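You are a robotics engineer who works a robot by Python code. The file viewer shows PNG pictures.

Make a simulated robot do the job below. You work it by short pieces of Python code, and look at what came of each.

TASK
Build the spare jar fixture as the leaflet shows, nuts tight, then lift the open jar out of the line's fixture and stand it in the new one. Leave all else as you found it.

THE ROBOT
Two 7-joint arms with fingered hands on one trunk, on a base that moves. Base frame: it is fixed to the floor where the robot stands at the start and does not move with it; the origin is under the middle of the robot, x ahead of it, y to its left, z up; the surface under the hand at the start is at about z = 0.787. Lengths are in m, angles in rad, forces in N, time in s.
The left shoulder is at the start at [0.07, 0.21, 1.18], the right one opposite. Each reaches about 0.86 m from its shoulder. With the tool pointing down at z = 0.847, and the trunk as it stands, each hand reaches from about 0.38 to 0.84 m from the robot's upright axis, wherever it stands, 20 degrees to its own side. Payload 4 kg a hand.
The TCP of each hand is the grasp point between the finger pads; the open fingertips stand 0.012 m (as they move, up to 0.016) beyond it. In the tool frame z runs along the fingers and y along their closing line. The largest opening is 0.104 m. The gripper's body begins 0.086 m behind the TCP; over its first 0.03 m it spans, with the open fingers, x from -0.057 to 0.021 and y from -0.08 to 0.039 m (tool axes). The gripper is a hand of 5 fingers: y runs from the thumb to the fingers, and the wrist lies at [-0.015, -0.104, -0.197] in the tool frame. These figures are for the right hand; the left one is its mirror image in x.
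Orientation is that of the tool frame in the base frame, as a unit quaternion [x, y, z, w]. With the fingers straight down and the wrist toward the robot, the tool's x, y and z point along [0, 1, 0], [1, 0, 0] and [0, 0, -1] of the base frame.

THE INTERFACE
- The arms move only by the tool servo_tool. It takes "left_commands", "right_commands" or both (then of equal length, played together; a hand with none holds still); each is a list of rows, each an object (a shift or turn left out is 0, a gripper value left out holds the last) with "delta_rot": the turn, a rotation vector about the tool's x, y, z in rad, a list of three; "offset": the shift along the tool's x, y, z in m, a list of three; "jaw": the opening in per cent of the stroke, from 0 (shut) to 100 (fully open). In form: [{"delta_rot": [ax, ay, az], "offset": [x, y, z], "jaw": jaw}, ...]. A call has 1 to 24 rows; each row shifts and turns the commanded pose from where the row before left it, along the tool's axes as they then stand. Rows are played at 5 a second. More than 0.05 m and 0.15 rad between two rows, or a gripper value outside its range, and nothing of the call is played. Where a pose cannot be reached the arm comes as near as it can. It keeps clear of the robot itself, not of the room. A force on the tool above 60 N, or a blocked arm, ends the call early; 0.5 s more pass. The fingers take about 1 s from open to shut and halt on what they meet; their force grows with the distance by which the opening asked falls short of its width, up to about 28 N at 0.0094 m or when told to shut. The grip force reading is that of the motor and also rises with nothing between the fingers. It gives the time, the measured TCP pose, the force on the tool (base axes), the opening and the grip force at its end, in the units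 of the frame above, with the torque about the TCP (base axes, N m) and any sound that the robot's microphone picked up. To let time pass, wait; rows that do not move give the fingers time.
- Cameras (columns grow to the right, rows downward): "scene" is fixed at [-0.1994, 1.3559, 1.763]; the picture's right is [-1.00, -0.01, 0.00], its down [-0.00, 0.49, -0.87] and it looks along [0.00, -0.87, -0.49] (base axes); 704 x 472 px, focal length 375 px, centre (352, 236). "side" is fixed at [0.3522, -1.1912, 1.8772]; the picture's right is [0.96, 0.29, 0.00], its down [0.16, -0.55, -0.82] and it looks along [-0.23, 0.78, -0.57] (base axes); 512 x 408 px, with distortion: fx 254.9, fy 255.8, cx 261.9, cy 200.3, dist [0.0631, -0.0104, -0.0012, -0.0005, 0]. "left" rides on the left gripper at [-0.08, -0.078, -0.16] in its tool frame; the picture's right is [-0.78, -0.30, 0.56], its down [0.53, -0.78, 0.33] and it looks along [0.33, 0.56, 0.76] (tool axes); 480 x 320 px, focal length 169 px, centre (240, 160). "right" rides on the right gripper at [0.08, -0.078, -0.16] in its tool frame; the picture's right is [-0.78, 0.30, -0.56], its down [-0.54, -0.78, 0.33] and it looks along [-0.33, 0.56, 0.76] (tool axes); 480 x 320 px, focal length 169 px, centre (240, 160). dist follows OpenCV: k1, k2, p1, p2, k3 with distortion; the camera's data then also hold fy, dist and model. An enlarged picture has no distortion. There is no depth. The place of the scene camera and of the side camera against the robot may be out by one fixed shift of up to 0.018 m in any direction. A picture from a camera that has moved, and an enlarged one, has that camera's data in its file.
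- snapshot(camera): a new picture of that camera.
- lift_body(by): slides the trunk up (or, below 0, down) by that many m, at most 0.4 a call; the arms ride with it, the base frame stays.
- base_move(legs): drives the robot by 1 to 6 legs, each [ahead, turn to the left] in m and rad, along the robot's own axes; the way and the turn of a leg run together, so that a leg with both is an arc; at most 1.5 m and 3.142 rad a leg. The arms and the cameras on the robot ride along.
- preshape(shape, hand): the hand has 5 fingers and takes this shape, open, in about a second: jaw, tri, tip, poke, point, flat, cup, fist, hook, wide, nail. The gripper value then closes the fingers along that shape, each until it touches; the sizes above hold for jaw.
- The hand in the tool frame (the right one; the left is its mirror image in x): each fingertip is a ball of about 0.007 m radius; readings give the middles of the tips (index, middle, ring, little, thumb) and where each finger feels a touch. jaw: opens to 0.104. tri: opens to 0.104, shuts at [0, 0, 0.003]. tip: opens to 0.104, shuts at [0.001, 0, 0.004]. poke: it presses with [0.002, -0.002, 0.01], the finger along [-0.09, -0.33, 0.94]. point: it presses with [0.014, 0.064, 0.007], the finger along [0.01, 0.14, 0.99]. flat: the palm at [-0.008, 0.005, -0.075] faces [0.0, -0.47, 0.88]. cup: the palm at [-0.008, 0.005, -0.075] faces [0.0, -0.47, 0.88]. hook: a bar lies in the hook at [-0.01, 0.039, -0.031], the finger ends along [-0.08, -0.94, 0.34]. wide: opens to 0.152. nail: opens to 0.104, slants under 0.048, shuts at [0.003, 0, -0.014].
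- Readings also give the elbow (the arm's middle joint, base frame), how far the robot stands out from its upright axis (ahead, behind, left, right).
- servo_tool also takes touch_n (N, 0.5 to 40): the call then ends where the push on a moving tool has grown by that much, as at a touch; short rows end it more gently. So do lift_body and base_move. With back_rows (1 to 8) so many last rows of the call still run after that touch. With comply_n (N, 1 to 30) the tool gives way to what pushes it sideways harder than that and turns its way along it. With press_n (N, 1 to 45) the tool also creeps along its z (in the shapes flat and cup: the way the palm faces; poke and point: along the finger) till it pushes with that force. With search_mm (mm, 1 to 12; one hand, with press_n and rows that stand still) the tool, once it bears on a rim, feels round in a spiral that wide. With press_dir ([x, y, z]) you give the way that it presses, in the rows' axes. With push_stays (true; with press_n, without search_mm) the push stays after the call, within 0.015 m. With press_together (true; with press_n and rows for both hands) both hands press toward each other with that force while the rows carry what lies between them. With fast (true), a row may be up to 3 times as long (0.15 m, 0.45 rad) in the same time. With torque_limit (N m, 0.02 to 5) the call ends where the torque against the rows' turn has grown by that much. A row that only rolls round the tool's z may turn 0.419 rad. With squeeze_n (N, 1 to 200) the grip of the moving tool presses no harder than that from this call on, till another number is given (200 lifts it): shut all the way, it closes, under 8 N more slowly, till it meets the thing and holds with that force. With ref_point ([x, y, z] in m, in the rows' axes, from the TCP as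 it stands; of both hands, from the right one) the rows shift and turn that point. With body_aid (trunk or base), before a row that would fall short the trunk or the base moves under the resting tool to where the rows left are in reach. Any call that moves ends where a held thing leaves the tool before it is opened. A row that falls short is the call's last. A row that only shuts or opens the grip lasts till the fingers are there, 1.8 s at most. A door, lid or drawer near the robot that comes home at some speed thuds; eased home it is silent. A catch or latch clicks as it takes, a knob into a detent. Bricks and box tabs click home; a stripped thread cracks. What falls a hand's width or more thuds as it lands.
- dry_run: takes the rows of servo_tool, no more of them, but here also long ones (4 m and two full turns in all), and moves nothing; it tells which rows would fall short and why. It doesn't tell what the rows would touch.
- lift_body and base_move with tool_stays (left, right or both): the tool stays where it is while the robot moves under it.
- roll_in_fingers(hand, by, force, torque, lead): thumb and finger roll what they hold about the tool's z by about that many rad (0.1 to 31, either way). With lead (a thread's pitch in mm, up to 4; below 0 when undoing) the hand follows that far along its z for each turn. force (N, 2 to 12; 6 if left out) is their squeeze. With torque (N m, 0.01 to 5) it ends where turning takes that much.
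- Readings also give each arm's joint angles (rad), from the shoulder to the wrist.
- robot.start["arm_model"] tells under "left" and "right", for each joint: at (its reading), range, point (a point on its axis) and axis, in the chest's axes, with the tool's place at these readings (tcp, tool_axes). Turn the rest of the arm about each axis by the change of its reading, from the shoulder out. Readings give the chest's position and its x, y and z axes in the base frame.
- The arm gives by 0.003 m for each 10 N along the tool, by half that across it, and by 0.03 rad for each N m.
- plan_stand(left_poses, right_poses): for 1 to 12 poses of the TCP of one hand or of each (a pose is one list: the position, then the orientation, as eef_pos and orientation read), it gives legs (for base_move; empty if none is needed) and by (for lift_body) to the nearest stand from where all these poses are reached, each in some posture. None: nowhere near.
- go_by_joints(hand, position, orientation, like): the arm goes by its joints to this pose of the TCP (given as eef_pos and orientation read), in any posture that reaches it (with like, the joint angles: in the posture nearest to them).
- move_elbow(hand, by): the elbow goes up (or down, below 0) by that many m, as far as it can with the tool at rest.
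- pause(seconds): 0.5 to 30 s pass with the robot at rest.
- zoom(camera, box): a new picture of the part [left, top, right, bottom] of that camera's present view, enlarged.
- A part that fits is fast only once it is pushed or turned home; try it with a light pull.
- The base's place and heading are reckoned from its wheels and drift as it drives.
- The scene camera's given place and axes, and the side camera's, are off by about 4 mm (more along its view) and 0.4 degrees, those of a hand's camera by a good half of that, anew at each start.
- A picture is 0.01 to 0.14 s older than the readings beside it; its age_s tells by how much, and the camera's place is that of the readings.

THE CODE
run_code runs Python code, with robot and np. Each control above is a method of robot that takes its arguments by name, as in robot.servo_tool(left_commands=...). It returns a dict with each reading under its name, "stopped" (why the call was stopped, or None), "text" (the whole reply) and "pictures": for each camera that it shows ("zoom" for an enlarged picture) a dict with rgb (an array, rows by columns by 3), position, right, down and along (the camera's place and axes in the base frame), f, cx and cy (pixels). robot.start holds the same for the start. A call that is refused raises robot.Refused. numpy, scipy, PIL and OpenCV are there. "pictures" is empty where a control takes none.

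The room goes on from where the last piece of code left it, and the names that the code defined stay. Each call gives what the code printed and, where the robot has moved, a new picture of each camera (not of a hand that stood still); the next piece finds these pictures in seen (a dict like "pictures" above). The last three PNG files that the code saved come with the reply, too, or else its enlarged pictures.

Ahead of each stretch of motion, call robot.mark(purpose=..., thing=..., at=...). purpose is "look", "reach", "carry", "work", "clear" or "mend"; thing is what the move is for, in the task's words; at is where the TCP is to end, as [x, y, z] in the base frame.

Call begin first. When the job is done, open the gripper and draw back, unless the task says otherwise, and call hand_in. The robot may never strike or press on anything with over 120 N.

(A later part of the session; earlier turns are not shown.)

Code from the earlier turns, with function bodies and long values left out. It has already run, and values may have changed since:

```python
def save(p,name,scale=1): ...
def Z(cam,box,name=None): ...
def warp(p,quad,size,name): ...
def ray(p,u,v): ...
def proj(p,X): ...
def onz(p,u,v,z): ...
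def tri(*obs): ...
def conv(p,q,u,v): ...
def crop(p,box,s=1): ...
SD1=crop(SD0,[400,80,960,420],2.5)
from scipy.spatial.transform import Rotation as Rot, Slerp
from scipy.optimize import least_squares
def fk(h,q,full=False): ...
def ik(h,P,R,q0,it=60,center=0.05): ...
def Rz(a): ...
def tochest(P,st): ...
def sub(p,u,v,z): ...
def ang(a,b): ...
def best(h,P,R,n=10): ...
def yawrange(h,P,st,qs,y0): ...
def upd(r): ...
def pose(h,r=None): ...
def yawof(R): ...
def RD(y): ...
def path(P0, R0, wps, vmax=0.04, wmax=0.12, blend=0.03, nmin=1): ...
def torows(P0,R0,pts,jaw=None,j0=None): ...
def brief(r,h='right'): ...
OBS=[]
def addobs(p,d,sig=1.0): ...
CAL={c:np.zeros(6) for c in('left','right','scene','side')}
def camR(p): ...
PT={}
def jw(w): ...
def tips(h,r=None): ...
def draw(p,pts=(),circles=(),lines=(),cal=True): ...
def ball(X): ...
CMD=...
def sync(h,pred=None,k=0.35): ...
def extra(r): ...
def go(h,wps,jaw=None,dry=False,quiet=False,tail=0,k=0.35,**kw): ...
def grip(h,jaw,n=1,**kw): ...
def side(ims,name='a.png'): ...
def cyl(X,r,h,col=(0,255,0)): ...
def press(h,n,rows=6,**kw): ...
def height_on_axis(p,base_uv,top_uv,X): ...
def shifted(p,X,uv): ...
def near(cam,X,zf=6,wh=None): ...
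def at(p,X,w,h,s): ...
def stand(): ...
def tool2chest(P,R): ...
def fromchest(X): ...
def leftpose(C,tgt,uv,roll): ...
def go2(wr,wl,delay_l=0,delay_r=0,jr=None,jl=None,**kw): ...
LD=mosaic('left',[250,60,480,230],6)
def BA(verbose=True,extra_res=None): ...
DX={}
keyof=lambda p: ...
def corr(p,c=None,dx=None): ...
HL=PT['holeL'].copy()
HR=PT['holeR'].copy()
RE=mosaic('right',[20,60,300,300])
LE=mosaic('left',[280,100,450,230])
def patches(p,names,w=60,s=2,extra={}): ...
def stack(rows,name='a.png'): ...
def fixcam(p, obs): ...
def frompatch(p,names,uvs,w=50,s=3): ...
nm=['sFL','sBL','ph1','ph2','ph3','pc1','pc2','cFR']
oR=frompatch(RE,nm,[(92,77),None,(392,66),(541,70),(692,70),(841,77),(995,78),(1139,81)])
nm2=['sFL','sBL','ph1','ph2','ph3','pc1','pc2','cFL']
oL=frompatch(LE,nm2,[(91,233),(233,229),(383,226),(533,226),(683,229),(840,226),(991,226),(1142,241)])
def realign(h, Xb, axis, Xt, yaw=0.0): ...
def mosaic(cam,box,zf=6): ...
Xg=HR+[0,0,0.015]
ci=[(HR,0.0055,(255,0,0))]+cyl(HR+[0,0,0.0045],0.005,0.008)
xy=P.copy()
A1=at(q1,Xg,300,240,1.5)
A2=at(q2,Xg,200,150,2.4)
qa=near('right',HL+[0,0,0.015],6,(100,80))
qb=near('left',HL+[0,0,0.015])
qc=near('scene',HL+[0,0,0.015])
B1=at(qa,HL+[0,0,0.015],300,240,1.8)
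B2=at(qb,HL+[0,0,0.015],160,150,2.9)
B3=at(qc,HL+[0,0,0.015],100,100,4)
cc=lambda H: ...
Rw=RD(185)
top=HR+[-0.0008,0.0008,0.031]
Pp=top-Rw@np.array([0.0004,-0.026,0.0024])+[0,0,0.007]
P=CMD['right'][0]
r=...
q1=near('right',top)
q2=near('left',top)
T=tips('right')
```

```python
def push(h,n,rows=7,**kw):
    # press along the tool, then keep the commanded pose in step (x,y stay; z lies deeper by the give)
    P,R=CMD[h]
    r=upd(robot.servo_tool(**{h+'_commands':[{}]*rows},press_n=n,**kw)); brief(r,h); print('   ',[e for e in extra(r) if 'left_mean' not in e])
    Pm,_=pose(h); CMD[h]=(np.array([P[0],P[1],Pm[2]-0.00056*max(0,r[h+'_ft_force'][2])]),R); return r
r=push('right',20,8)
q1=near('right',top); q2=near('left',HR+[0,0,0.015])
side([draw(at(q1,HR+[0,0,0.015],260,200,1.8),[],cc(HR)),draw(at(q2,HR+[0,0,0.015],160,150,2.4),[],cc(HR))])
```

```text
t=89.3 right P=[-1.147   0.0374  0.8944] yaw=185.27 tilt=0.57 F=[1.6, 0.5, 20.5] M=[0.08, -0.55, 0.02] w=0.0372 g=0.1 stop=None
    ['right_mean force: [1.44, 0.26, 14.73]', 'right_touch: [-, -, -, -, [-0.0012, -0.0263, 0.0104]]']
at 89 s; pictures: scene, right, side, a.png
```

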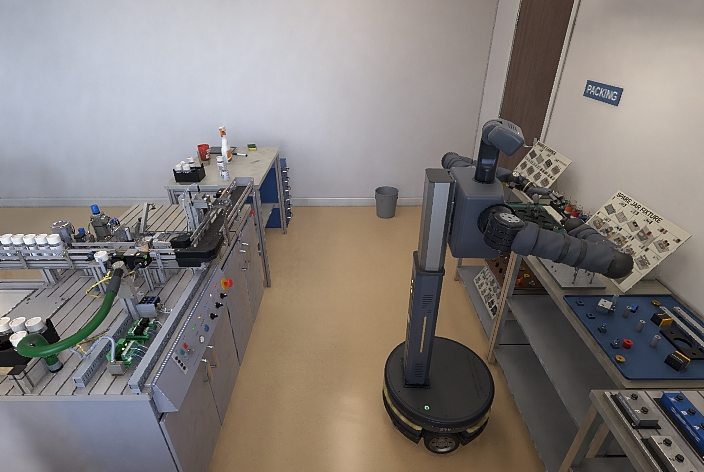

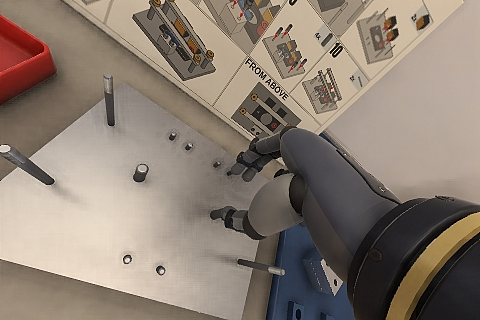

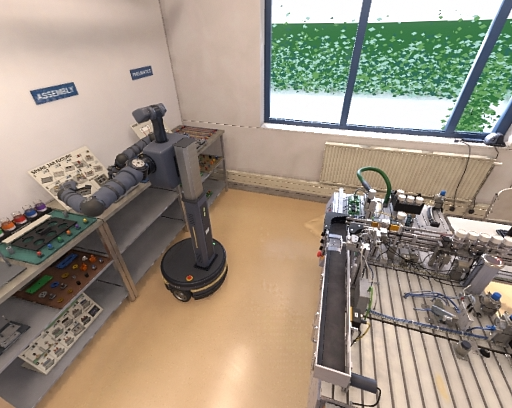

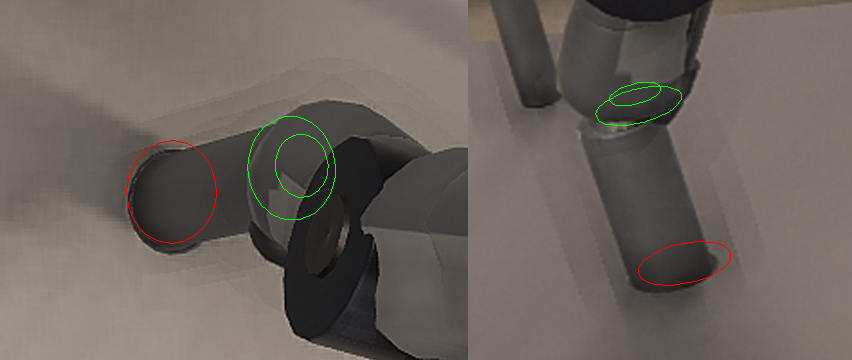

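```python
def hd(a): return np.array([np.cos(np.radians(a)),np.sin(np.radians(a)),0])
PC=(HL+HR)/2; PY=np.degrees(np.arctan2(*(PT['sBR']+PT['sFR']-PT['sBL']-PT['sFL'])[[1,0]])); print('plate',PC,PY)
NC=(PT['nest1']+PT['nest2'])/2; NY=np.degrees(np.arctan2(*(PT['nest2']-PT['nest1'])[[1,0]])); print('nest',NC,NY)
Gn=NC+0.0433*hd(NY); Gn[2]=0.860; Tn=PC+0.0433*hd(PY); Tn[2]=0.87
P=CMD['right'][0]
def dry(h,wps):
    P0,R0=CMD[h]; pts=[]; last=R0
    for w in wps:
        last=w[1] if w[1] is not None else last; pts.append((np.array(w[0],float),last))
    r=robot.dry_run(**{h+'_commands':torows(P0,R0,pts)}); print(r['text'][:900]); return r
up=lambda X,z:np.array([X[0],X[1],z])
r=dry('right',[(up(P,0.965),None),(up(Gn,0.95),RD(NY)),(Gn,None),(up(Gn,0.96),None),(up(Tn,0.96),RD(PY)),(Tn,None)])
```

```text
plate [-1.1166 -0.0064  0.858 ] 95.67125957752218
nest [-1.3157  0.3976  0.8584] 95.39393518390479
every row is in reach
right fingertips at the last pose, as now bent (base frame): [[-1.132, 0.061, 0.866], [-1.115, 0.064, 0.866], [-1.095, 0.033, 0.927], [-1.084, 0.033, 0.933], [-1.118, 0.011, 0.868]]
at 89 s; pictures: scene, side
```

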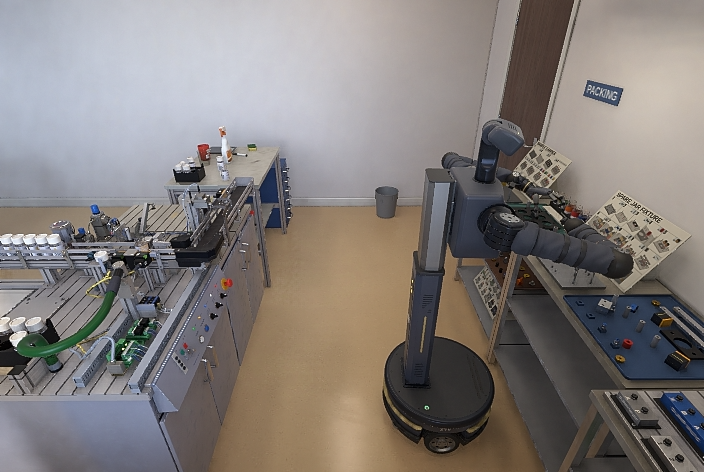

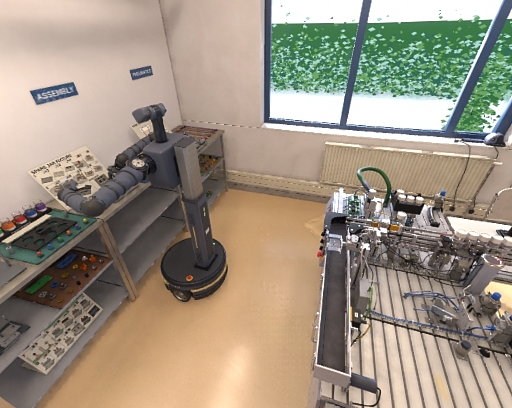

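```python
robot.mark(purpose='reach',thing='nest plate',at=Gn.tolist())
r=go('right',[(up(P,0.955),None),([-1.2,0.2,0.965],RD(145)),(up(Gn,0.94),RD(NY)),(up(Gn,0.895),None)],jaw=jw(0.052),k=0.6)
print(r['right_joint angles'],r['right_elbow'])
RF=mosaic('right',[110,90,330,290])
draw(RF,[PT[k] for k in('nest1','nest2','sp3','sp4','sp2','bush','rail1b' if 'rail1b' in PT else 'sp1')]).save('a.png')
```

```text
t=93.4 right P=[-1.3204  0.4408  0.8935] yaw=95.62 tilt=0.23 F=[0.1, 0.4, 0.3] M=[0.02, -0.02, -0.01] w=0.0515 g=0.1 stop=None
   err mm [-0.6  0.1 -1.5] rot [-0.23 -0.01  0.22] []
[1.421, 0.538, -1.597, 0.895, -2.218, 1.621, -1.229] [-1.0057, 0.4418, 1.1402]
at 93 s; pictures: scene, right, side, a.png
```

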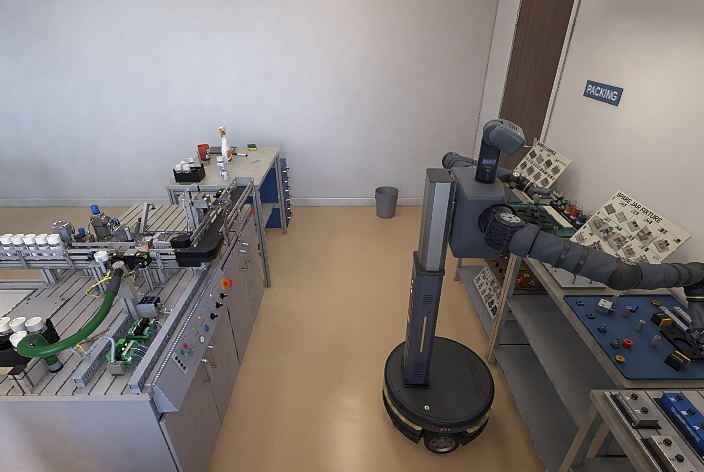

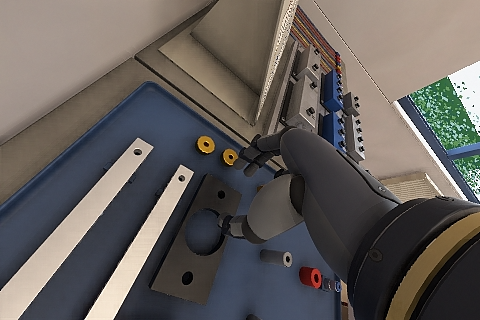

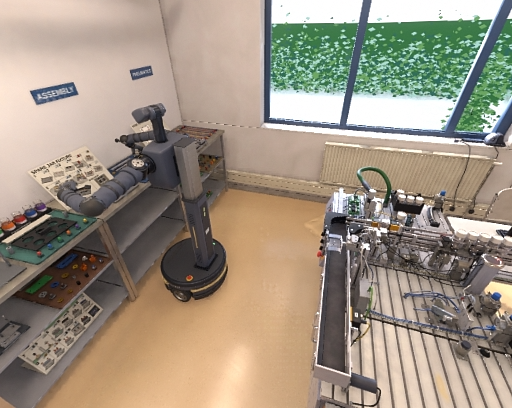

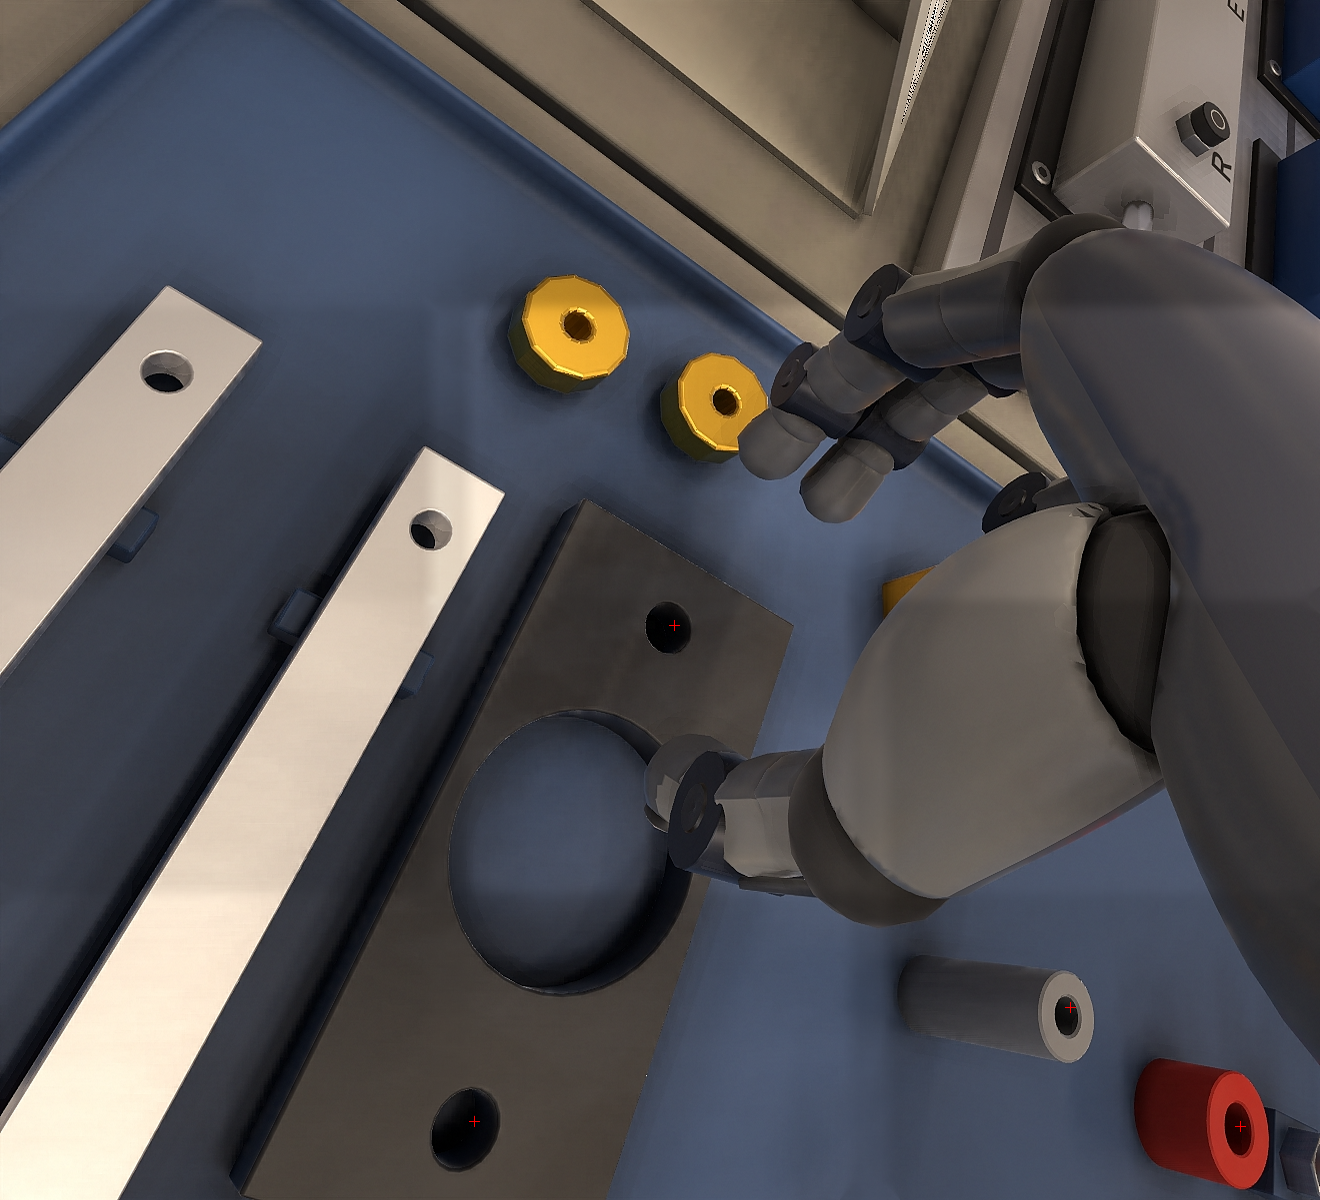

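```python
addobs(RF,{'nest1':(465,1128),'nest2':(668,627),'sp4':(1067,1016),'bush':(1239,1129),'rail1b':(430,529),'rail2b':(167,371),'nut3':(578,325),'nut4':(726,401)},1.2)
addobs(SD1,{'nut3':(744,146),'nut4':(806,150),'rail1b':(667,178),'rail2b':(595,166)},3.5)
addobs(LD,{'nut3':(571,206),'nut4':(631,181),'nest2':(618,209)},2.0)
s=BA(False); print(np.round(CAL['right']*1000,1),np.round(CAL['left']*1000,1),np.round(DX[keyof(RF)]*1000,1))
print('; '.join(f'{k} {PT[k]}' for k in ['holeL','holeR','nest1','nest2','nut3','nut4','rail1a','rail1b','rail2a','rail2b','bush','sp4']))
fixcam(LE,frompatch(LE,[],[])+[(PT[k],o[1],o[2]) for k,o in zip(nm2,oL)])
HL=PT['holeL'].copy(); HR=PT['holeR'].copy(); PC=(HL+HR)/2; PY=np.degrees(np.arctan2(*(PT['sBR']+PT['sFR']-PT['sBL']-PT['sFL'])[[1,0]]))
NC=(PT['nest1']+PT['nest2'])/2; NY=np.degrees(np.arctan2(*(PT['nest2']-PT['nest1'])[[1,0]])); print(PC,PY,NC,NY)
c=corr(RF)
for uv in [(587,499),(793,626),(244,1195),(570,712),(560,994),(449,860)]:
    d=onz(c,uv[0]+.5,uv[1]+.5,NC[2])-NC; print(uv,round(d@hd(NY),4),round(d@hd(NY+90),4))
```

```text
[ 1.   1.   1.2 -0.3 -0.9 -2.2] [-2.2  0.2  1.3  1.1  2.7 -2.7] [ 0.1  0.1 -0.1 -0.3 -0.   0.2]
holeL [-1.1125 -0.0524  0.8581]; holeR [-1.1217  0.0393  0.8582]; nest1 [-1.3123  0.3512  0.8585]; nest2 [-1.3212  0.4431  0.8584]; nut3 [-1.3744  0.4882  0.8606]; nut4 [-1.3356  0.4978  0.8606]; rail1a [-1.3547  0.2327  0.8653]; rail1b [-1.3744  0.4283  0.8652]; rail2a [-1.406   0.2293  0.8652]; rail2b [-1.4255  0.4249  0.8653]; bush [-1.1333  0.4187  0.8683]; sp4 [-1.2192  0.411   0.89  ]
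fix left [-1.   0.4  0.3 -0.5  0.   0.9] rms 0.54
[-1.1171 -0.0066  0.8581] 95.72765348614807 [-1.3168  0.3971  0.8584] 95.51309139913455
(587, 499) 0.0619 0.0284
(793, 626) 0.0616 -0.0288
(244, 1195) -0.062 0.0282
(570, 712) 0.0208 0.0125
(560, 994) -0.0237 -0.0072
(449, 860) -0.0114 0.0219
at 93 s; pictures: none, as the robot has not moved
```

```python
Gn=NC+0.0432*hd(NY); Gn[2]=0.8597
r=go('right',[(up(Gn,0.88),RD(NY)),(Gn,None)],vmax=0.01,k=0.3); print(r['right_fingertips'])
r=grip('right',0,squeeze_n=20)
robot.mark(purpose='carry',thing='nest plate',at=up(Gn,0.885).tolist())
r=go('right',[(up(Gn,0.885),None)],vmax=0.008,tail=1,k=0.2)
RG=mosaic('right',[140,140,270,300]); q2=near('left',up(NC,0.883),6)
P,R=CMD['right']
def nestpts(P,R,zoff=0.0013):
    c=P+R@np.array([0,-0.0432,zoff]); ex,ey=R[:,1],R[:,0]
    return c,[(c+0.046*ex,0.0055),(c-0.046*ex,0.0055),(c,0.0245)],[[c+a*0.062*ex+b*0.029*ey for a,b in((1,1),(1,-1),(-1,-1),(-1,1),(1,1))]]
c,ci,L=nestpts(P,R)
side([draw(crop(RG,[0,0,780,960],0.75),[],ci,L),draw(at(q2,c,260,240,3),[],ci,L)])
```

```text
t=94.8 right P=[-1.3214  0.4409  0.8604] yaw=95.62 tilt=0.16 F=[-0.3, 0.5, 0.1] M=[-0.02, -0.03, -0.02] w=0.0515 g=0.0 stop=None
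   err mm [-0.5  0.8  0.7] rot [-0.12  0.11  0.1 ] []
[[0.009, 0.0329, 0.0036], [-0.0083, 0.0324, 0.0037], [-0.0246, -0.0068, -0.0564], [-0.0355, -0.0077, -0.0623], [0.0015, -0.0343, 0.0032]]
t=96.5 right P=[-1.3208  0.4399  0.8615] yaw=95.62 tilt=0.26 F=[0.4, 0.4, 2.1] M=[-0.07, -0.02, 0.0] w=0.0297 g=17.6 stop=None
    [0.0094, 0.0218, 0.0043] [-0.0001, -0.0241, 0.0034] ['left_mean force: [-0.03, 0.0, 0.1]', 'right_mean force: [0.09, 0.47, 0.53]', 'right_touch: [[0.009, 0.0176, 0.0053], [-0.0081, 0.0183, 0.005], -, -, [0.0, -0.0201, 0.0068]]']
t=97.8 right P=[-1.3218  0.4392  0.8752] yaw=95.62 tilt=0.23 F=[0.6, 0.0, 1.0] M=[-0.04, -0.01, 0.01] w=0.0112 g=0.2 stop=stopped in row 4 (right hand): the held thing left the tool; the commanded pose is now the measured one
   err mm [-0.9 -0.9 -9.8] rot [-0.19 -0.04  0.07] ['stopped in row 4 (right hand): the held thing left the tool; the commanded pose is now the measured one']
at 98 s; pictures: scene, right, side, a.png
```

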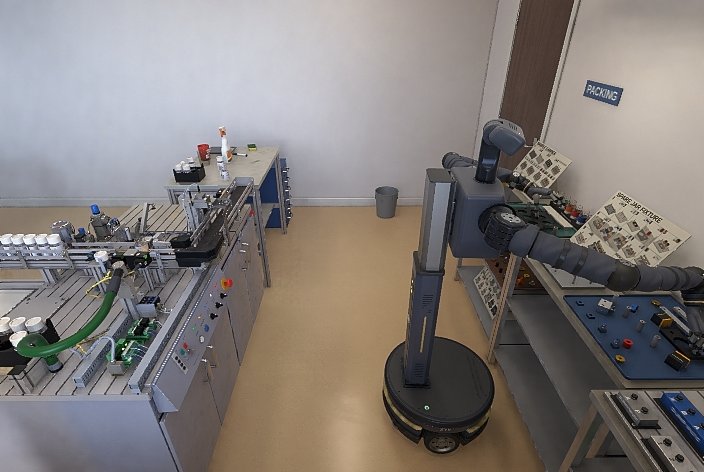

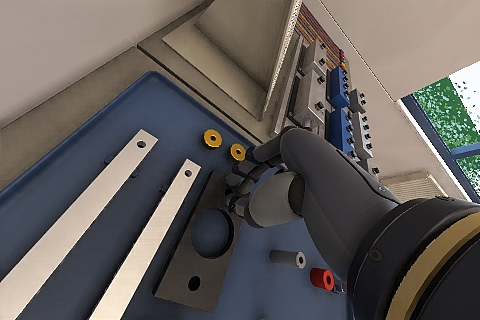

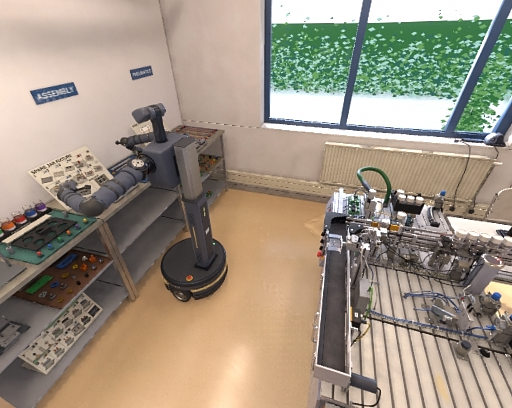

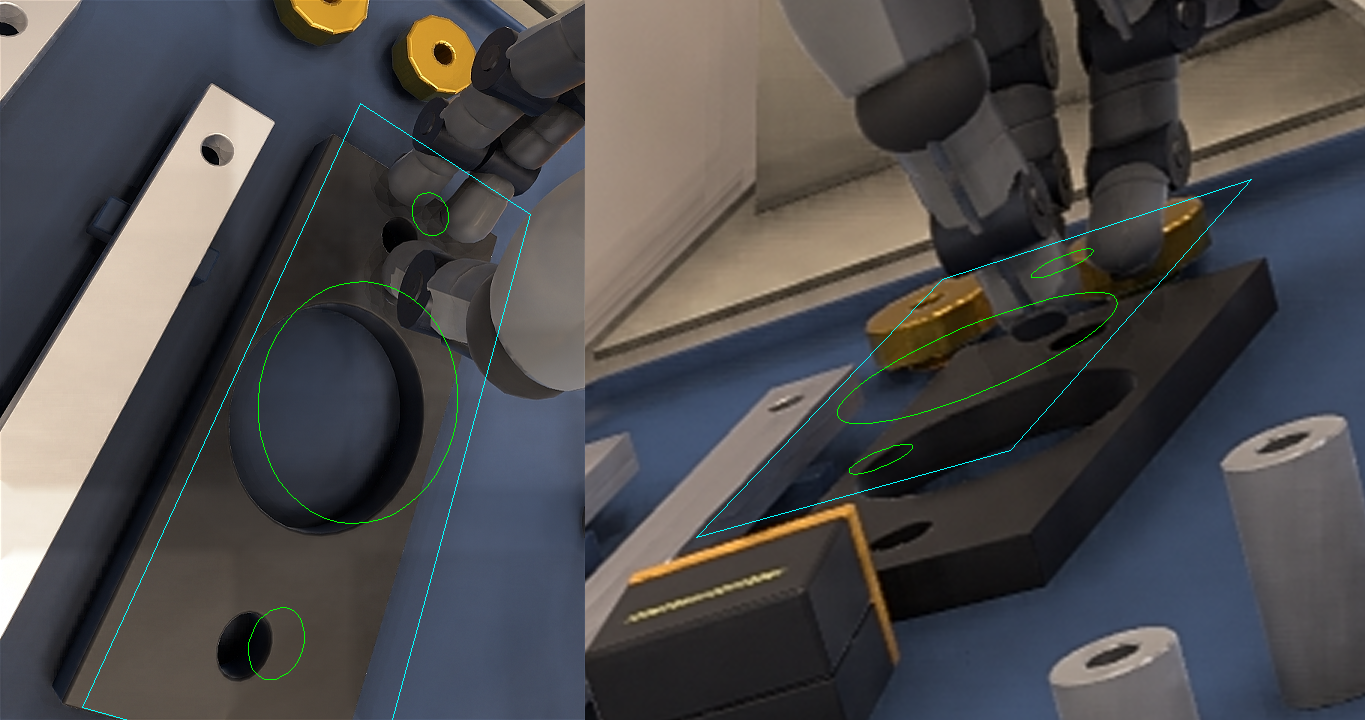

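```python
import inspect
ZPLATE=0.8554
def BA(verbose=True):
    from collections import Counter
    cnt=Counter(o[0] for o in OBS); names=[k for k in cnt if cnt[k]>1]
    ob=[o for o in OBS if cnt[o[0]]>1]
    pics=[]
    for o in ob:
        if not any(o[1] is p for p in pics): pics.append(o[1])
    keys=sorted(set(keyof(p) for p in pics if p['cam'] in('left','right')))
    cams=['left','right','scene','side']
    for k in names:
        if k not in PT: PT[k]=tri(*[(corr(o[1]),o[2],o[3]) for o in ob if o[0]==k])[0]
    x0=np.r_[np.concatenate([CAL[c] for c in cams]),np.concatenate([DX.get(k,np.zeros(6)) for k in keys]),np.concatenate([PT[k] for k in names])]
    o1=24+6*len(keys)
    grp=[(p,np.array([names.index(o[0]) for o in ob if o[1] is p]),np.array([[o[2]+.5,o[3]+.5] for o in ob if o[1] is p]),np.array([o[4] for o in ob if o[1] is p])) for p in pics]
    def res(x,detail=False):
        X=x[o1:].reshape(-1,3); out=[]
        for p,idx,uv,sg in grp:
            ci=cams.index(p['cam']); dx=None
            if ci<2: j=keys.index(keyof(p)); dx=x[24+6*j:30+6*j]
            e=(proj(corr(p,x[6*ci:6*ci+6],dx),X[idx])-uv)/sg[:,None]
            if detail: print(p['cam'],np.round(p['position'],3),'rms',np.sqrt((e**2).mean()).round(2),[(names[i],np.round(ee,1)) for i,ee in zip(idx,e) if np.abs(ee).max()>3], '' if dx is None else np.round(dx*1000,1))
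            out.append(e.ravel())
        pr=np.r_[[0.002]*3,[0.0035]*3]
        out+= [x[0:6]/pr,x[6:12]/pr,x[12:24]/1.0,(x[24:o1].reshape(-1,6)/np.r_[[0.0006]*3,[0.002]*3]).ravel()]
        P=dict(zip(names,X))
        lev=[['holeL','holeR','cBL','cBR','cFL','cFR'],['sBL','sBR','sFL','sFR'],['sp1','sp2','sp3','sp4'],['ph1','ph2','ph3','ph4','pc1','pc2'],['nutB','nutF','nut3','nut4'],['rail1a','rail1b','rail2a','rail2b'],['dowel1','dowel2'],['nest1','nest2'],['cylh1','cylh2']]
        for g in lev:
            z=np.array([P[k][2] for k in g if k in P])
            if len(z)>1: out.append((z-z.mean())/0.0004)
        out.append([((P['holeL'][2]+P['holeR'][2])/2-ZPLATE)/0.0003])
        return np.concatenate(out)
    s=least_squares(res,x0,loss='soft_l1',f_scale=3.0,x_scale=0.001,max_nfev=40)
    x=s.x
    for i,c in enumerate(cams): CAL[c]=x[6*i:6*i+6]
    for j,k in enumerate(keys): DX[k]=x[24+6*j:30+6*j]
    for k,X in zip(names,x[o1:].reshape(-1,3)): PT[k]=X
    if verbose: res(x,True)
    return s
OBS+=[(k,RE,o[1],o[2],1.0) for k,o in zip([n for n in nm if n!='sBL'],oR)]+[(k,LE,o[1],o[2],1.0) for k,o in zip(nm2,oL)]
s=BA(True); print(np.round(CAL['right']*1000,1),np.round(CAL['left']*1000,1))
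print('; '.join(f'{k} {PT[k]}' for k in PT))
C=crop(RG,[0,0,780,960],0.75)
fixcam(C,[(PT['rail1b'],217,149),(PT['nut4'],442,52)])
n1=onz(corr(C),244.5,646.5,PT['nest1'][2]); print(n1-PT['nest1']); n2=onz(corr(C),331.5,134.5,PT['nest1'][2]); NC=(PT['nest1']+PT['nest2'])/2; print((n2-NC)@hd(NY),(n2-NC)@hd(NY+90))
```

```text
right [-1.026  0.157  1.31 ] rms 0.44 [] [ 0.3 -0.2  0.   0.1  0.3 -0.8]
left [-0.996 -0.082  1.292] rms 0.5 [] [-0.2  0.1 -0.3  0.6 -0.4  0.9]
scene [-0.199  1.356  1.763] rms 0.51 [] 
side [ 0.352 -1.191  1.877] rms 0.4 [] 
right [-0.988  0.135  1.084] rms 0.6 [] [ 0.3  0.6  0.4 -0.8  0.8 -0.7]
left [-0.919 -0.318  1.068] rms 0.58 [] [ 0.4 -0.4 -0.2  0.8  0.4 -1.4]
right [-0.994  0.206  1.081] rms 0.38 [] [-0.5 -0.  -0.1  1.   0.2  1.6]
right [-1.393  0.356  1.053] rms 0.14 [] [ 0.1  0.2 -0.1  0.  -0.1  0.3]
right [-1.032 -0.034  1.057] rms 0.32 [] [ 0.1 -0.3 -0.6 -0.1 -2.1  0.4]
left [-0.923 -0.297  1.105] rms 0.31 [] [-0.4  0.1  0.1 -0.5  0.1  0.8]
[-0.4  2.2  3.5 -0.4 -1.6 -2.7] [-0.1  1.2  2.5  0.4  1.7 -2.5]
holeL [-1.1122 -0.052   0.8555]; holeR [-1.1215  0.0396  0.8556]; sBL [-1.1415 -0.1071  0.9258]; sBR [-1.1613  0.0879  0.9257]; sFR [-1.0917  0.0952  0.9255]; ph1 [-1.17   -0.0545  0.8684]; ph2 [-1.1724 -0.0329  0.8682]; ph3 [-1.1766  0.0089  0.8683]; ph4 [-1.1788  0.031   0.8682]; pc1 [-1.0495 -0.0144  0.8682]; pc2 [-1.0526  0.0153  0.8684]; cBL [-1.192  -0.1339  0.8555]; cBR [-1.2159  0.1046  0.8554]; cFR [-1.0417  0.1218  0.8552]; dowel1 [-1.0732  0.2106  0.8836]; dowel2 [-1.0802  0.2814  0.8836]; sp1 [-1.1976  0.1982  0.8875]; sp2 [-1.2047  0.2692  0.8876]; sp3 [-1.2118  0.3402  0.8874]; jaw [-1.255   0.2222  0.8558]; nutB [-1.3526  0.1898  0.8578]; rail1a [-1.3545  0.2329  0.8627]; rail2a [-1.4057  0.2294  0.8625]; nest1 [-1.3121  0.3512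  0.8558]; nest2 [-1.321   0.4431  0.8557]; cylh1 [-1.1464  0.2279  0.8776]; cylh2 [-1.1289  0.2499  0.8777]; cylpin [-1.1619  0.2587  0.8808]; nutF [-1.0781  0.4856  0.8579]; sFL [-1.0721 -0.1001  0.9256]; cFL [-1.0174 -0.1165  0.8555]; fit1 [-1.0875  0.3522  0.8765]; fit2 [-1.0949  0.4238  0.8764]; bush [-1.1332  0.4188  0.8656]; sp4 [-1.2191  0.4111  0.8873]; lfBR [-1.2752  0.1261  0.8444]; rail1b [-1.3742  0.4283  0.8625]; nut3 [-1.3742  0.4881  0.858 ]; rail2b [-1.4252  0.4249  0.8626]; nut4 [-1.3354  0.4977  0.8579]
fix right [-0.4  1.   0.9  1.6  0.1 -0.9] rms 0.78
[ 0.0005 -0.0029  0.    ]
0.059148032261648414 0.02917911372248818
at 98 s; pictures: none, as the robot has not moved
```

```python
HL=PT['holeL'].copy(); HR=PT['holeR'].copy(); PC=(HL+HR)/2; PY=np.degrees(np.arctan2(*(PT['sBR']+PT['sFR']-PT['sBL']-PT['sFL'])[[1,0]]))
NC=(PT['nest1']+PT['nest2'])/2+[0.0002,-0.0028,0]; NY=95.8
Gn=NC+0.0436*hd(NY); Gn[2]=0.858
robot.mark(purpose='mend',thing='nest plate',at=Gn.tolist())
r=go('right',[(up(Gn,0.876),RD(NY))],jaw=jw(0.05),tail=2,quiet=True)
r=go('right',[(up(Gn,0.854),None)],vmax=0.004,touch_n=2.5)
zc=pose('right')[0][2]; CMD['right']=(up(Gn,zc),RD(NY))
r=upd(robot.servo_tool(right_commands=[{'jaw':0}],press_n=3,squeeze_n=15)); brief(r); print(r['right_fingertips'],extra(r))
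```

```text
t=101.4 right P=[-1.3195  0.4386  0.8567] yaw=95.62 tilt=0.16 F=[0.4, -0.2, 0.9] M=[0.02, 0.0, 0.01] w=0.0488 g=0.0 stop=stopped in row 8 (right hand): the force on the tool changed by as much as was asked; the commanded pose now lies on the row's line, as far along as the tool got
   err mm [1.3 0.9 2.7] rot [-0.04  0.07 -0.12] ['right_touch: [-, [-0.0128, 0.0306, 0.0124], -, -, -]', "stopped in row 8 (right hand): the force on the tool changed by as much as was asked; the commanded pose now lies on the row's line, as far along as the tool got"]
t=102.9 right P=[-1.3194  0.4388  0.8564] yaw=95.62 tilt=0.26 F=[0.8, 0.9, 3.4] M=[0.02, 0.04, -0.02] w=0.0318 g=14.8 stop=None
[[0.0088, 0.0228, 0.0038], [-0.0092, 0.0233, 0.0041], [-0.0252, -0.0067, -0.0609], [-0.036, -0.0079, -0.0653], [0.0002, -0.0243, 0.0036]] ['right_touch: [[0.0095, 0.0186, 0.0047], [-0.0087, 0.0183, 0.0043], -, -, [0.0003, -0.0199, 0.0042]]']
at 103 s; pictures: scene, right, side
```

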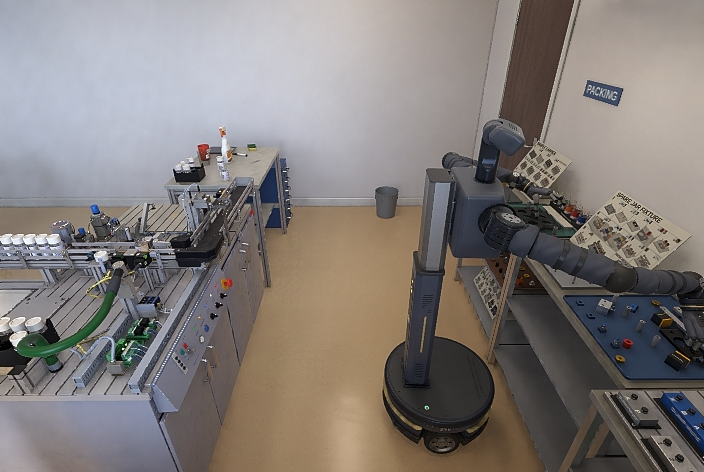

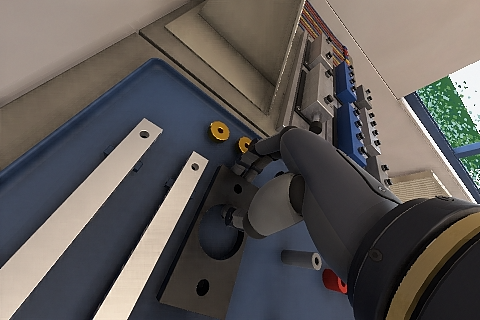

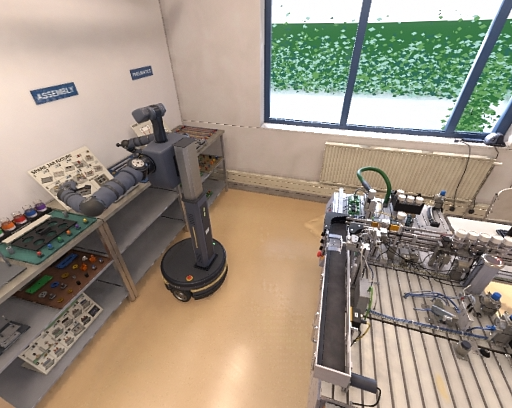

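```python
CMD['right']=(up(Gn,0.8564-0.0015),RD(NY))
robot.mark(purpose='carry',thing='nest plate',at=up(Gn,0.885).tolist())
r=go('right',[(up(Gn,0.885),None)],vmax=0.008,tail=1,k=0.2)
RG=mosaic('right',[140,140,270,300]); q2=near('left',up(NC,0.883),6)
P,R=CMD['right']
def nestpts(P,R,zoff=0.0008,yo=-0.044):
    c=P+R@np.array([0,yo,zoff]); ex,ey=R[:,1],R[:,0]
    return c,[(c+0.046*ex,0.0055),(c-0.046*ex,0.0055),(c,0.0245)],[[c+a*0.062*ex+b*0.029*ey for a,b in((1,1),(1,-1),(-1,-1),(-1,1),(1,1))]]
c,ci,L=nestpts(P,R)
side([draw(crop(RG,[0,0,780,960],0.6),[],ci,L),draw(at(q2,c,260,230,2.5),[],ci,L)])
```

```text
t=104.4 right P=[-1.3207  0.4382  0.8856] yaw=95.62 tilt=0.11 F=[0.3, 0.5, -1.0] M=[0.03, 0.02, -0.01] w=0.0312 g=15.1 stop=None
   err mm [0.1 0.5 0.6] rot [-0.01  0.11 -0.18] ['right_touch: [[0.0091, 0.0183, 0.0034], [-0.0088, 0.0177, 0.0043], -, -, [-0.0008, -0.0203, 0.0029]]']
at 104 s; pictures: scene, right, side, a.png
```

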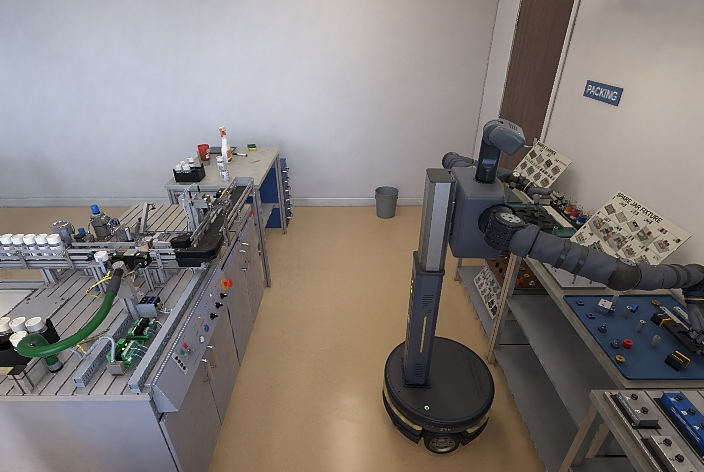

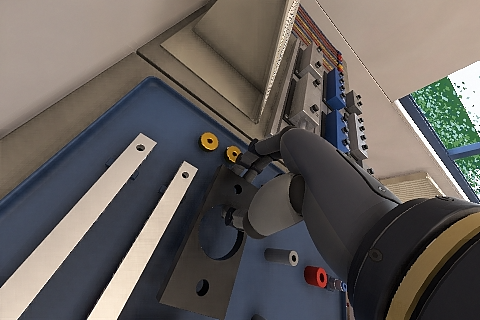

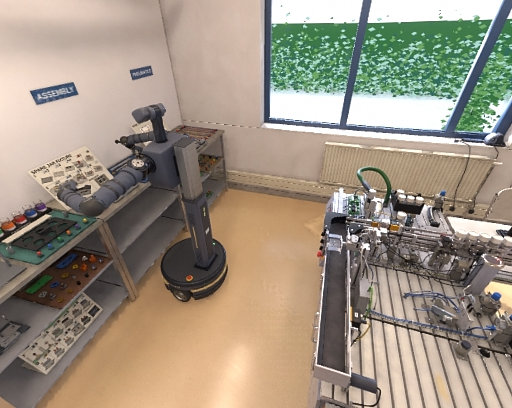

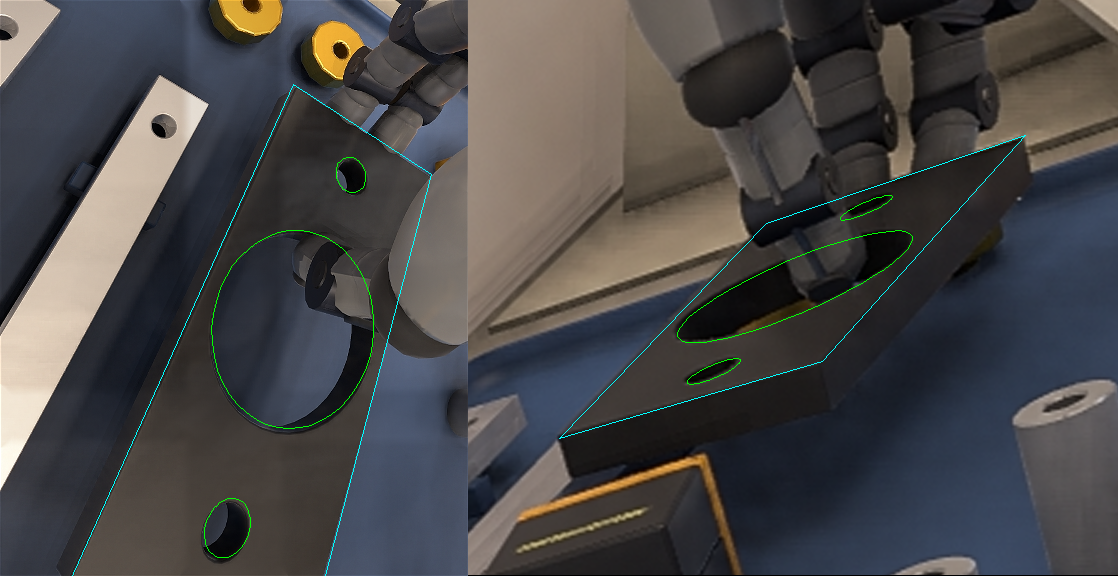

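```python
Tn=PC+0.044*hd(PY); Tn[2]=0.9005
robot.mark(purpose='carry',thing='nest plate',at=up(Tn,0.867).tolist())
r=go('right',[(up(Gn,0.93),None),([-1.27,0.36,0.96],None),(up(Tn,0.96)+[0,0.01,0],RD(PY)),(Tn,None)],vmax=0.034,blend=0.02,k=0.2)
print(r['right_joint angles'],r['right_elbow'])
RG=mosaic('right',[140,140,270,300]); q2=near('left',up(PC,0.89),6,(80,70))
Xn=up(PC,0.8997); ci=[(Xn+0.046*hd(PY),0.0055),(Xn-0.046*hd(PY),0.0055),(Xn,0.0245),(HL+[0,0,0.03],0.003,(255,0,0)),(HR+[0,0,0.03],0.003,(255,0,0))]
L=[[Xn+a*0.062*hd(PY)+b*0.029*hd(PY+90) for a,b in((1,1),(1,-1),(-1,-1),(-1,1),(1,1))]]
marks=[PT[k] for k in('ph1','ph2','ph3','ph4','pc1','pc2','sFL','sBL','sFR','sBR')]
A1=crop(RG,[0,0,780,960],0.75); A2=at(q2,up(PC,0.89),400,360,2)
side([draw(A1,marks,ci,L),draw(A2,marks,ci,L)])
```

```text
t=108.4 right P=[-1.1195  0.038   0.8992] yaw=95.73 tilt=0.11 F=[0.6, 0.2, -1.6] M=[0.03, -0.02, -0.01] w=0.0313 g=15.2 stop=None
   err mm [ 1.8  0.4 -1.3] rot [ 0.11  0.01 -0.04] ['right_touch: [[0.0087, 0.0178, 0.0041], [-0.0088, 0.018, 0.0037], -, -, [-0.0001, -0.0203, 0.0027]]']
[1.508, -0.108, -1.787, 1.271, -1.728, 1.981, -0.257] [-1.0304, 0.2324, 1.1649]
at 108 s; pictures: scene, right, side, a.png
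```

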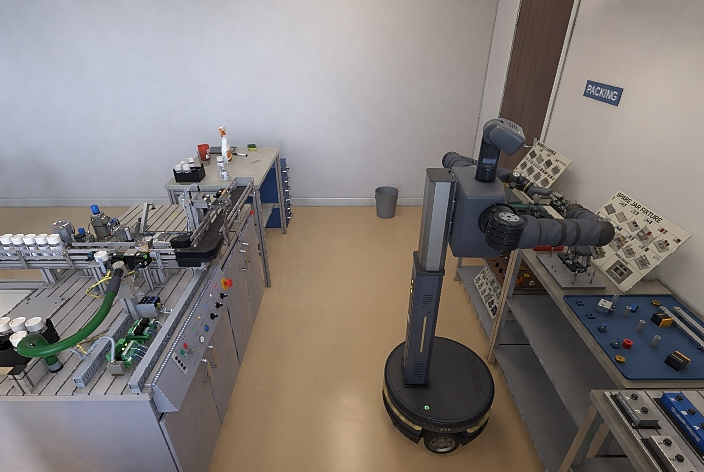

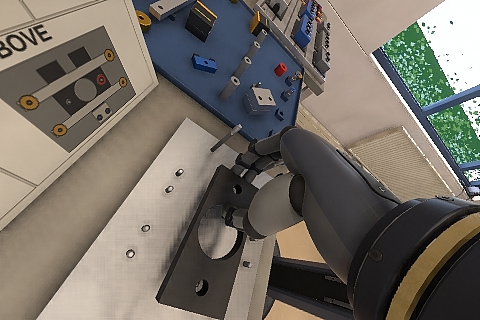

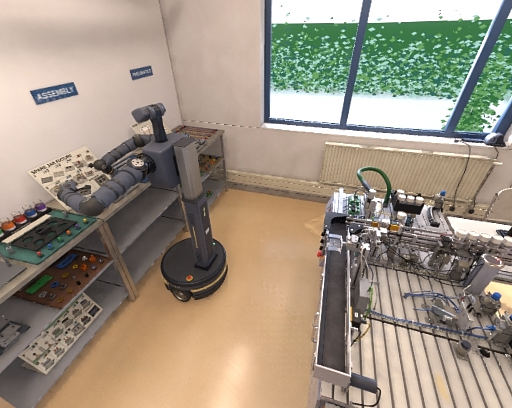

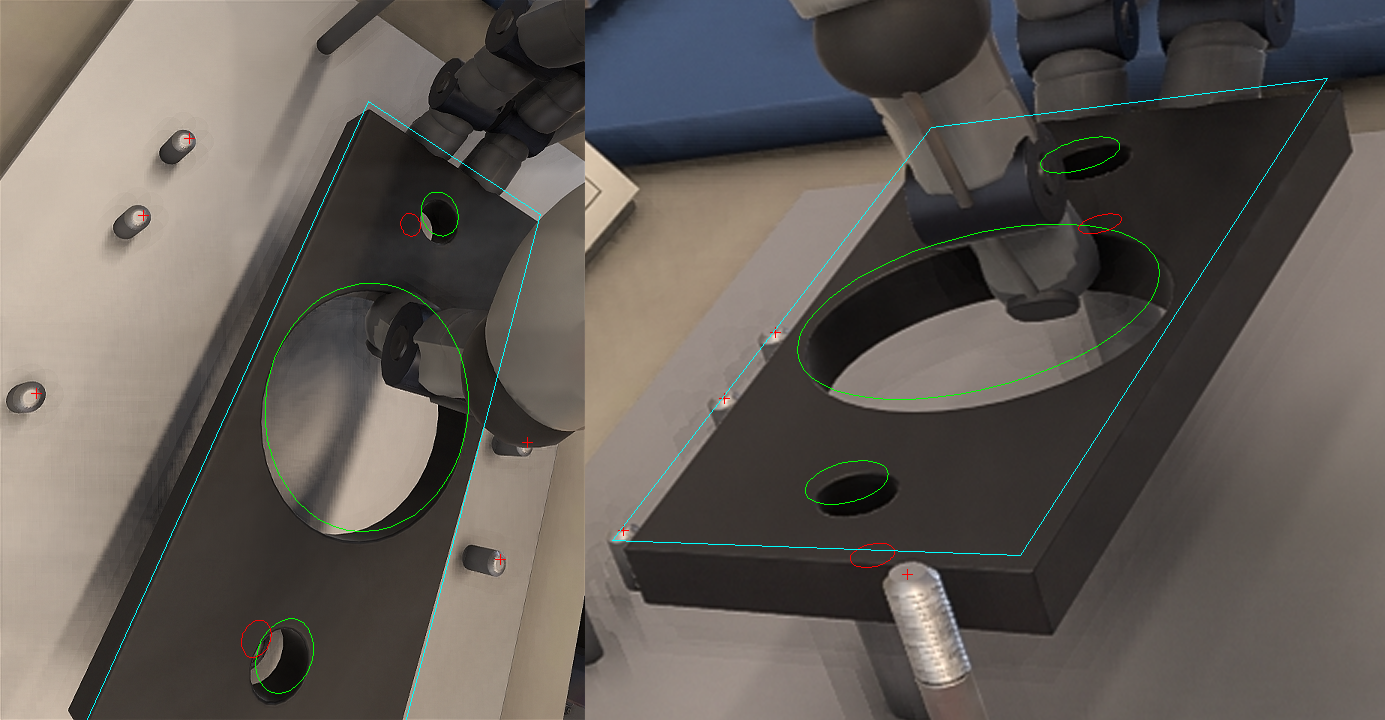

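```python
fixcam(A1,[(PT['ph4'],184,140),(PT['ph3'],138,215),(PT['ph2'],30,395),(PT['pc1'],499,563)])
a,ea=tri((corr(A1),439.5,219.5),(corr(A2),506.5,161.5)); b,eb=tri((corr(A1),280.5,665.5),(corr(A2),271.5,494.5))
print((a-HR)*1000,ea,(b-HL)*1000,eb,np.linalg.norm(a-b))
def align2(h,a,b,A,B,level=True):
    # move so that held points a,b come over A,B (same mean height), level
    P,R=CMD[h]; u=(a-b)/np.linalg.norm(a-b); v=np.array(A)-B; v[2]=0 if level else v[2]; v/=np.linalg.norm(v)
    w=np.cross(u,v); n=np.linalg.norm(w); Q=Rot.from_rotvec(w/max(n,1e-12)*np.arcsin(n)).as_matrix()
    m=(a+b)/2; M=(np.array(A)+B)/2; M[2]=m[2]
    print('shift',np.round((M-m)*1000,1),'turn',np.round(np.degrees(w),2))
    return M+Q@(P-m),Q@R
Pn,Rn=align2('right',a,b,HR,HL)
```

```text
fix right [ 0.9  0.8 -0.7  1.   0.4 -0.1] rms 0.69
[ 1.4866 -0.1569 42.7871] [3.164972846052422e-05, 3.164972846076444e-05] [ 1.2257 -0.5315 42.4993] [7.884456411744685e-05, 7.884456411744422e-05] 0.09249052815526464
shift [-1.4  0.3  0. ] turn [-0.28 -0.03  0.18]
at 108 s; pictures: none, as the robot has not moved
```

```python
robot.mark(purpose='work',thing='nest plate',at=up(Pn,0.866).tolist())
r=go('right',[(Pn+[0,0,-0.0005],Rn)],nmin=1,quiet=True,k=0)
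r=go('right',[(Pn+[0,0,-0.038],None)],vmax=0.004,touch_n=5)
print(r['right_joint angles'])
q1=mosaic('right',[140,140,270,300],3); q2=near('left',up(PC,0.87),6,(80,70))
side([crop(q1,[0,0,390,480],1),at(q2,up(PC,0.87),400,340,1.4)])
```

```text
t=111.6 right P=[-1.1227  0.0394  0.8678] yaw=95.96 tilt=0.23 F=[1.8, -2.1, 0.5] M=[-0.04, 0.02, -0.07] w=0.0312 g=14.7 stop=stopped in row 10 (right hand): the force on the tool changed by as much as was asked; the commanded pose now lies on the row's line, as far along as the tool got
   err mm [-0.3  1.4  5.8] rot [0.02 0.02 0.02] ['right_touch: [[0.009, 0.0188, 0.0053], [-0.0076, 0.0175, 0.0029], -, -, [-0.0003, -0.02, 0.0023]]', "stopped in row 10 (right hand): the force on the tool changed by as much as was asked; the commanded pose now lies on the row's line, as far along as the tool got"]
[1.417, -0.105, -1.759, 1.239, -1.834, 1.979, -0.284]
at 112 s; pictures: scene, right, side, a.png
```

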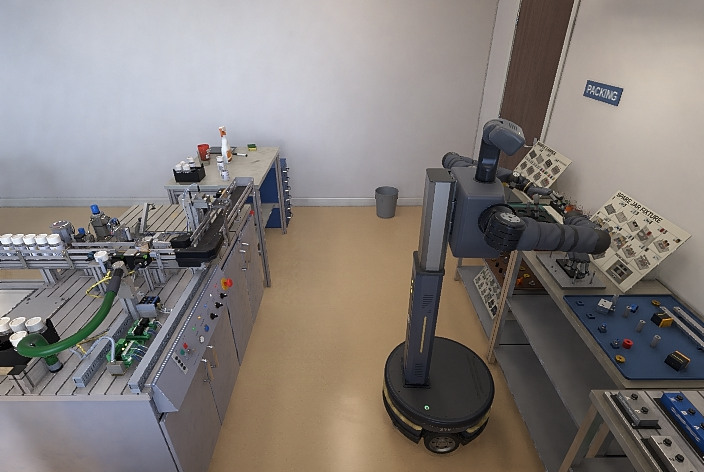

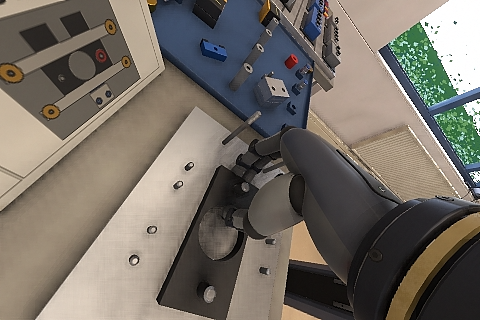

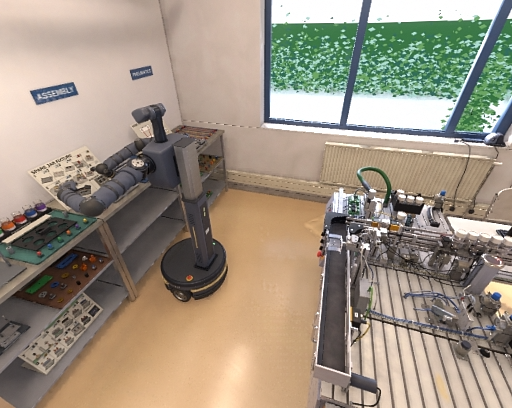

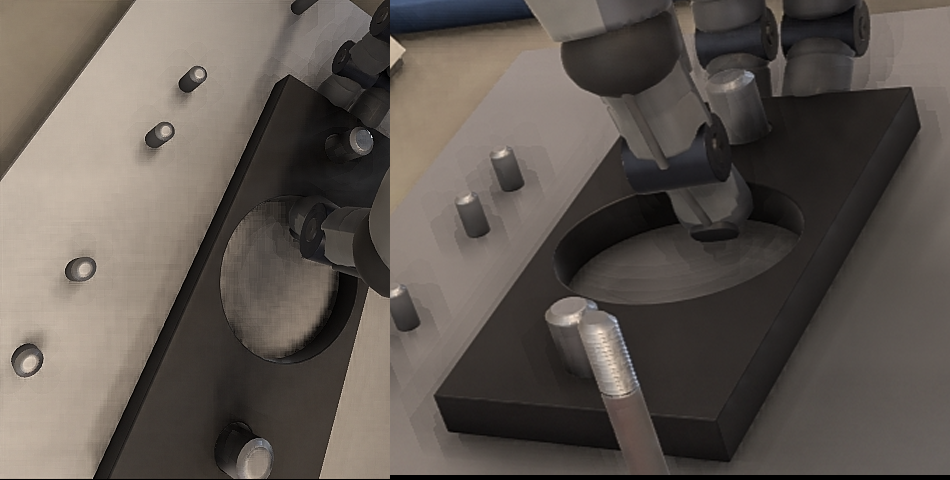

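```python
CMD['right']=(up(Pn,0.8678),Rn)
robot.mark(purpose='clear',thing='nest plate',at=up(Pn,0.91).tolist())
r=go('right',[(up(Pn,0.8685),None)],jaw=jw(0.048),tail=1,quiet=True,k=0)
r=go('right',[(up(Pn,0.915),None)],vmax=0.02,k=0.5)
q2=near('left',up(PC,0.87),6,(80,70)); q3=near('scene',up(PC,0.87))
def box(c,ya,a,b,z0,z1):
    cs=[np.array(c)+i*a/2*hd(ya)+j*b/2*hd(ya+90) for i,j in((1,1),(1,-1),(-1,-1),(-1,1),(1,1))]
    return [[up(x,z0) for x in cs],[up(x,z1) for x in cs]]+[[up(x,z0),up(x,z1)] for x in cs[:4]]
L=box(PC,PY,0.124,0.058,PC[2],PC[2]+0.01)
side([draw(at(q2,up(PC,0.87),400,340,2),marks,[],L),draw(at(q3,up(PC,0.87),200,170,3),marks,[],L)])
```

```text
t=114.6 right P=[-1.1212  0.0392  0.9142] yaw=95.96 tilt=0.11 F=[0.3, 0.3, -0.4] M=[0.0, 0.01, 0.0] w=0.0487 g=0.2 stop=None
   err mm [ 1.2  1.2 -0.8] rot [0.14 0.02 0.02] []
at 115 s; pictures: scene, right, side, a.png
```

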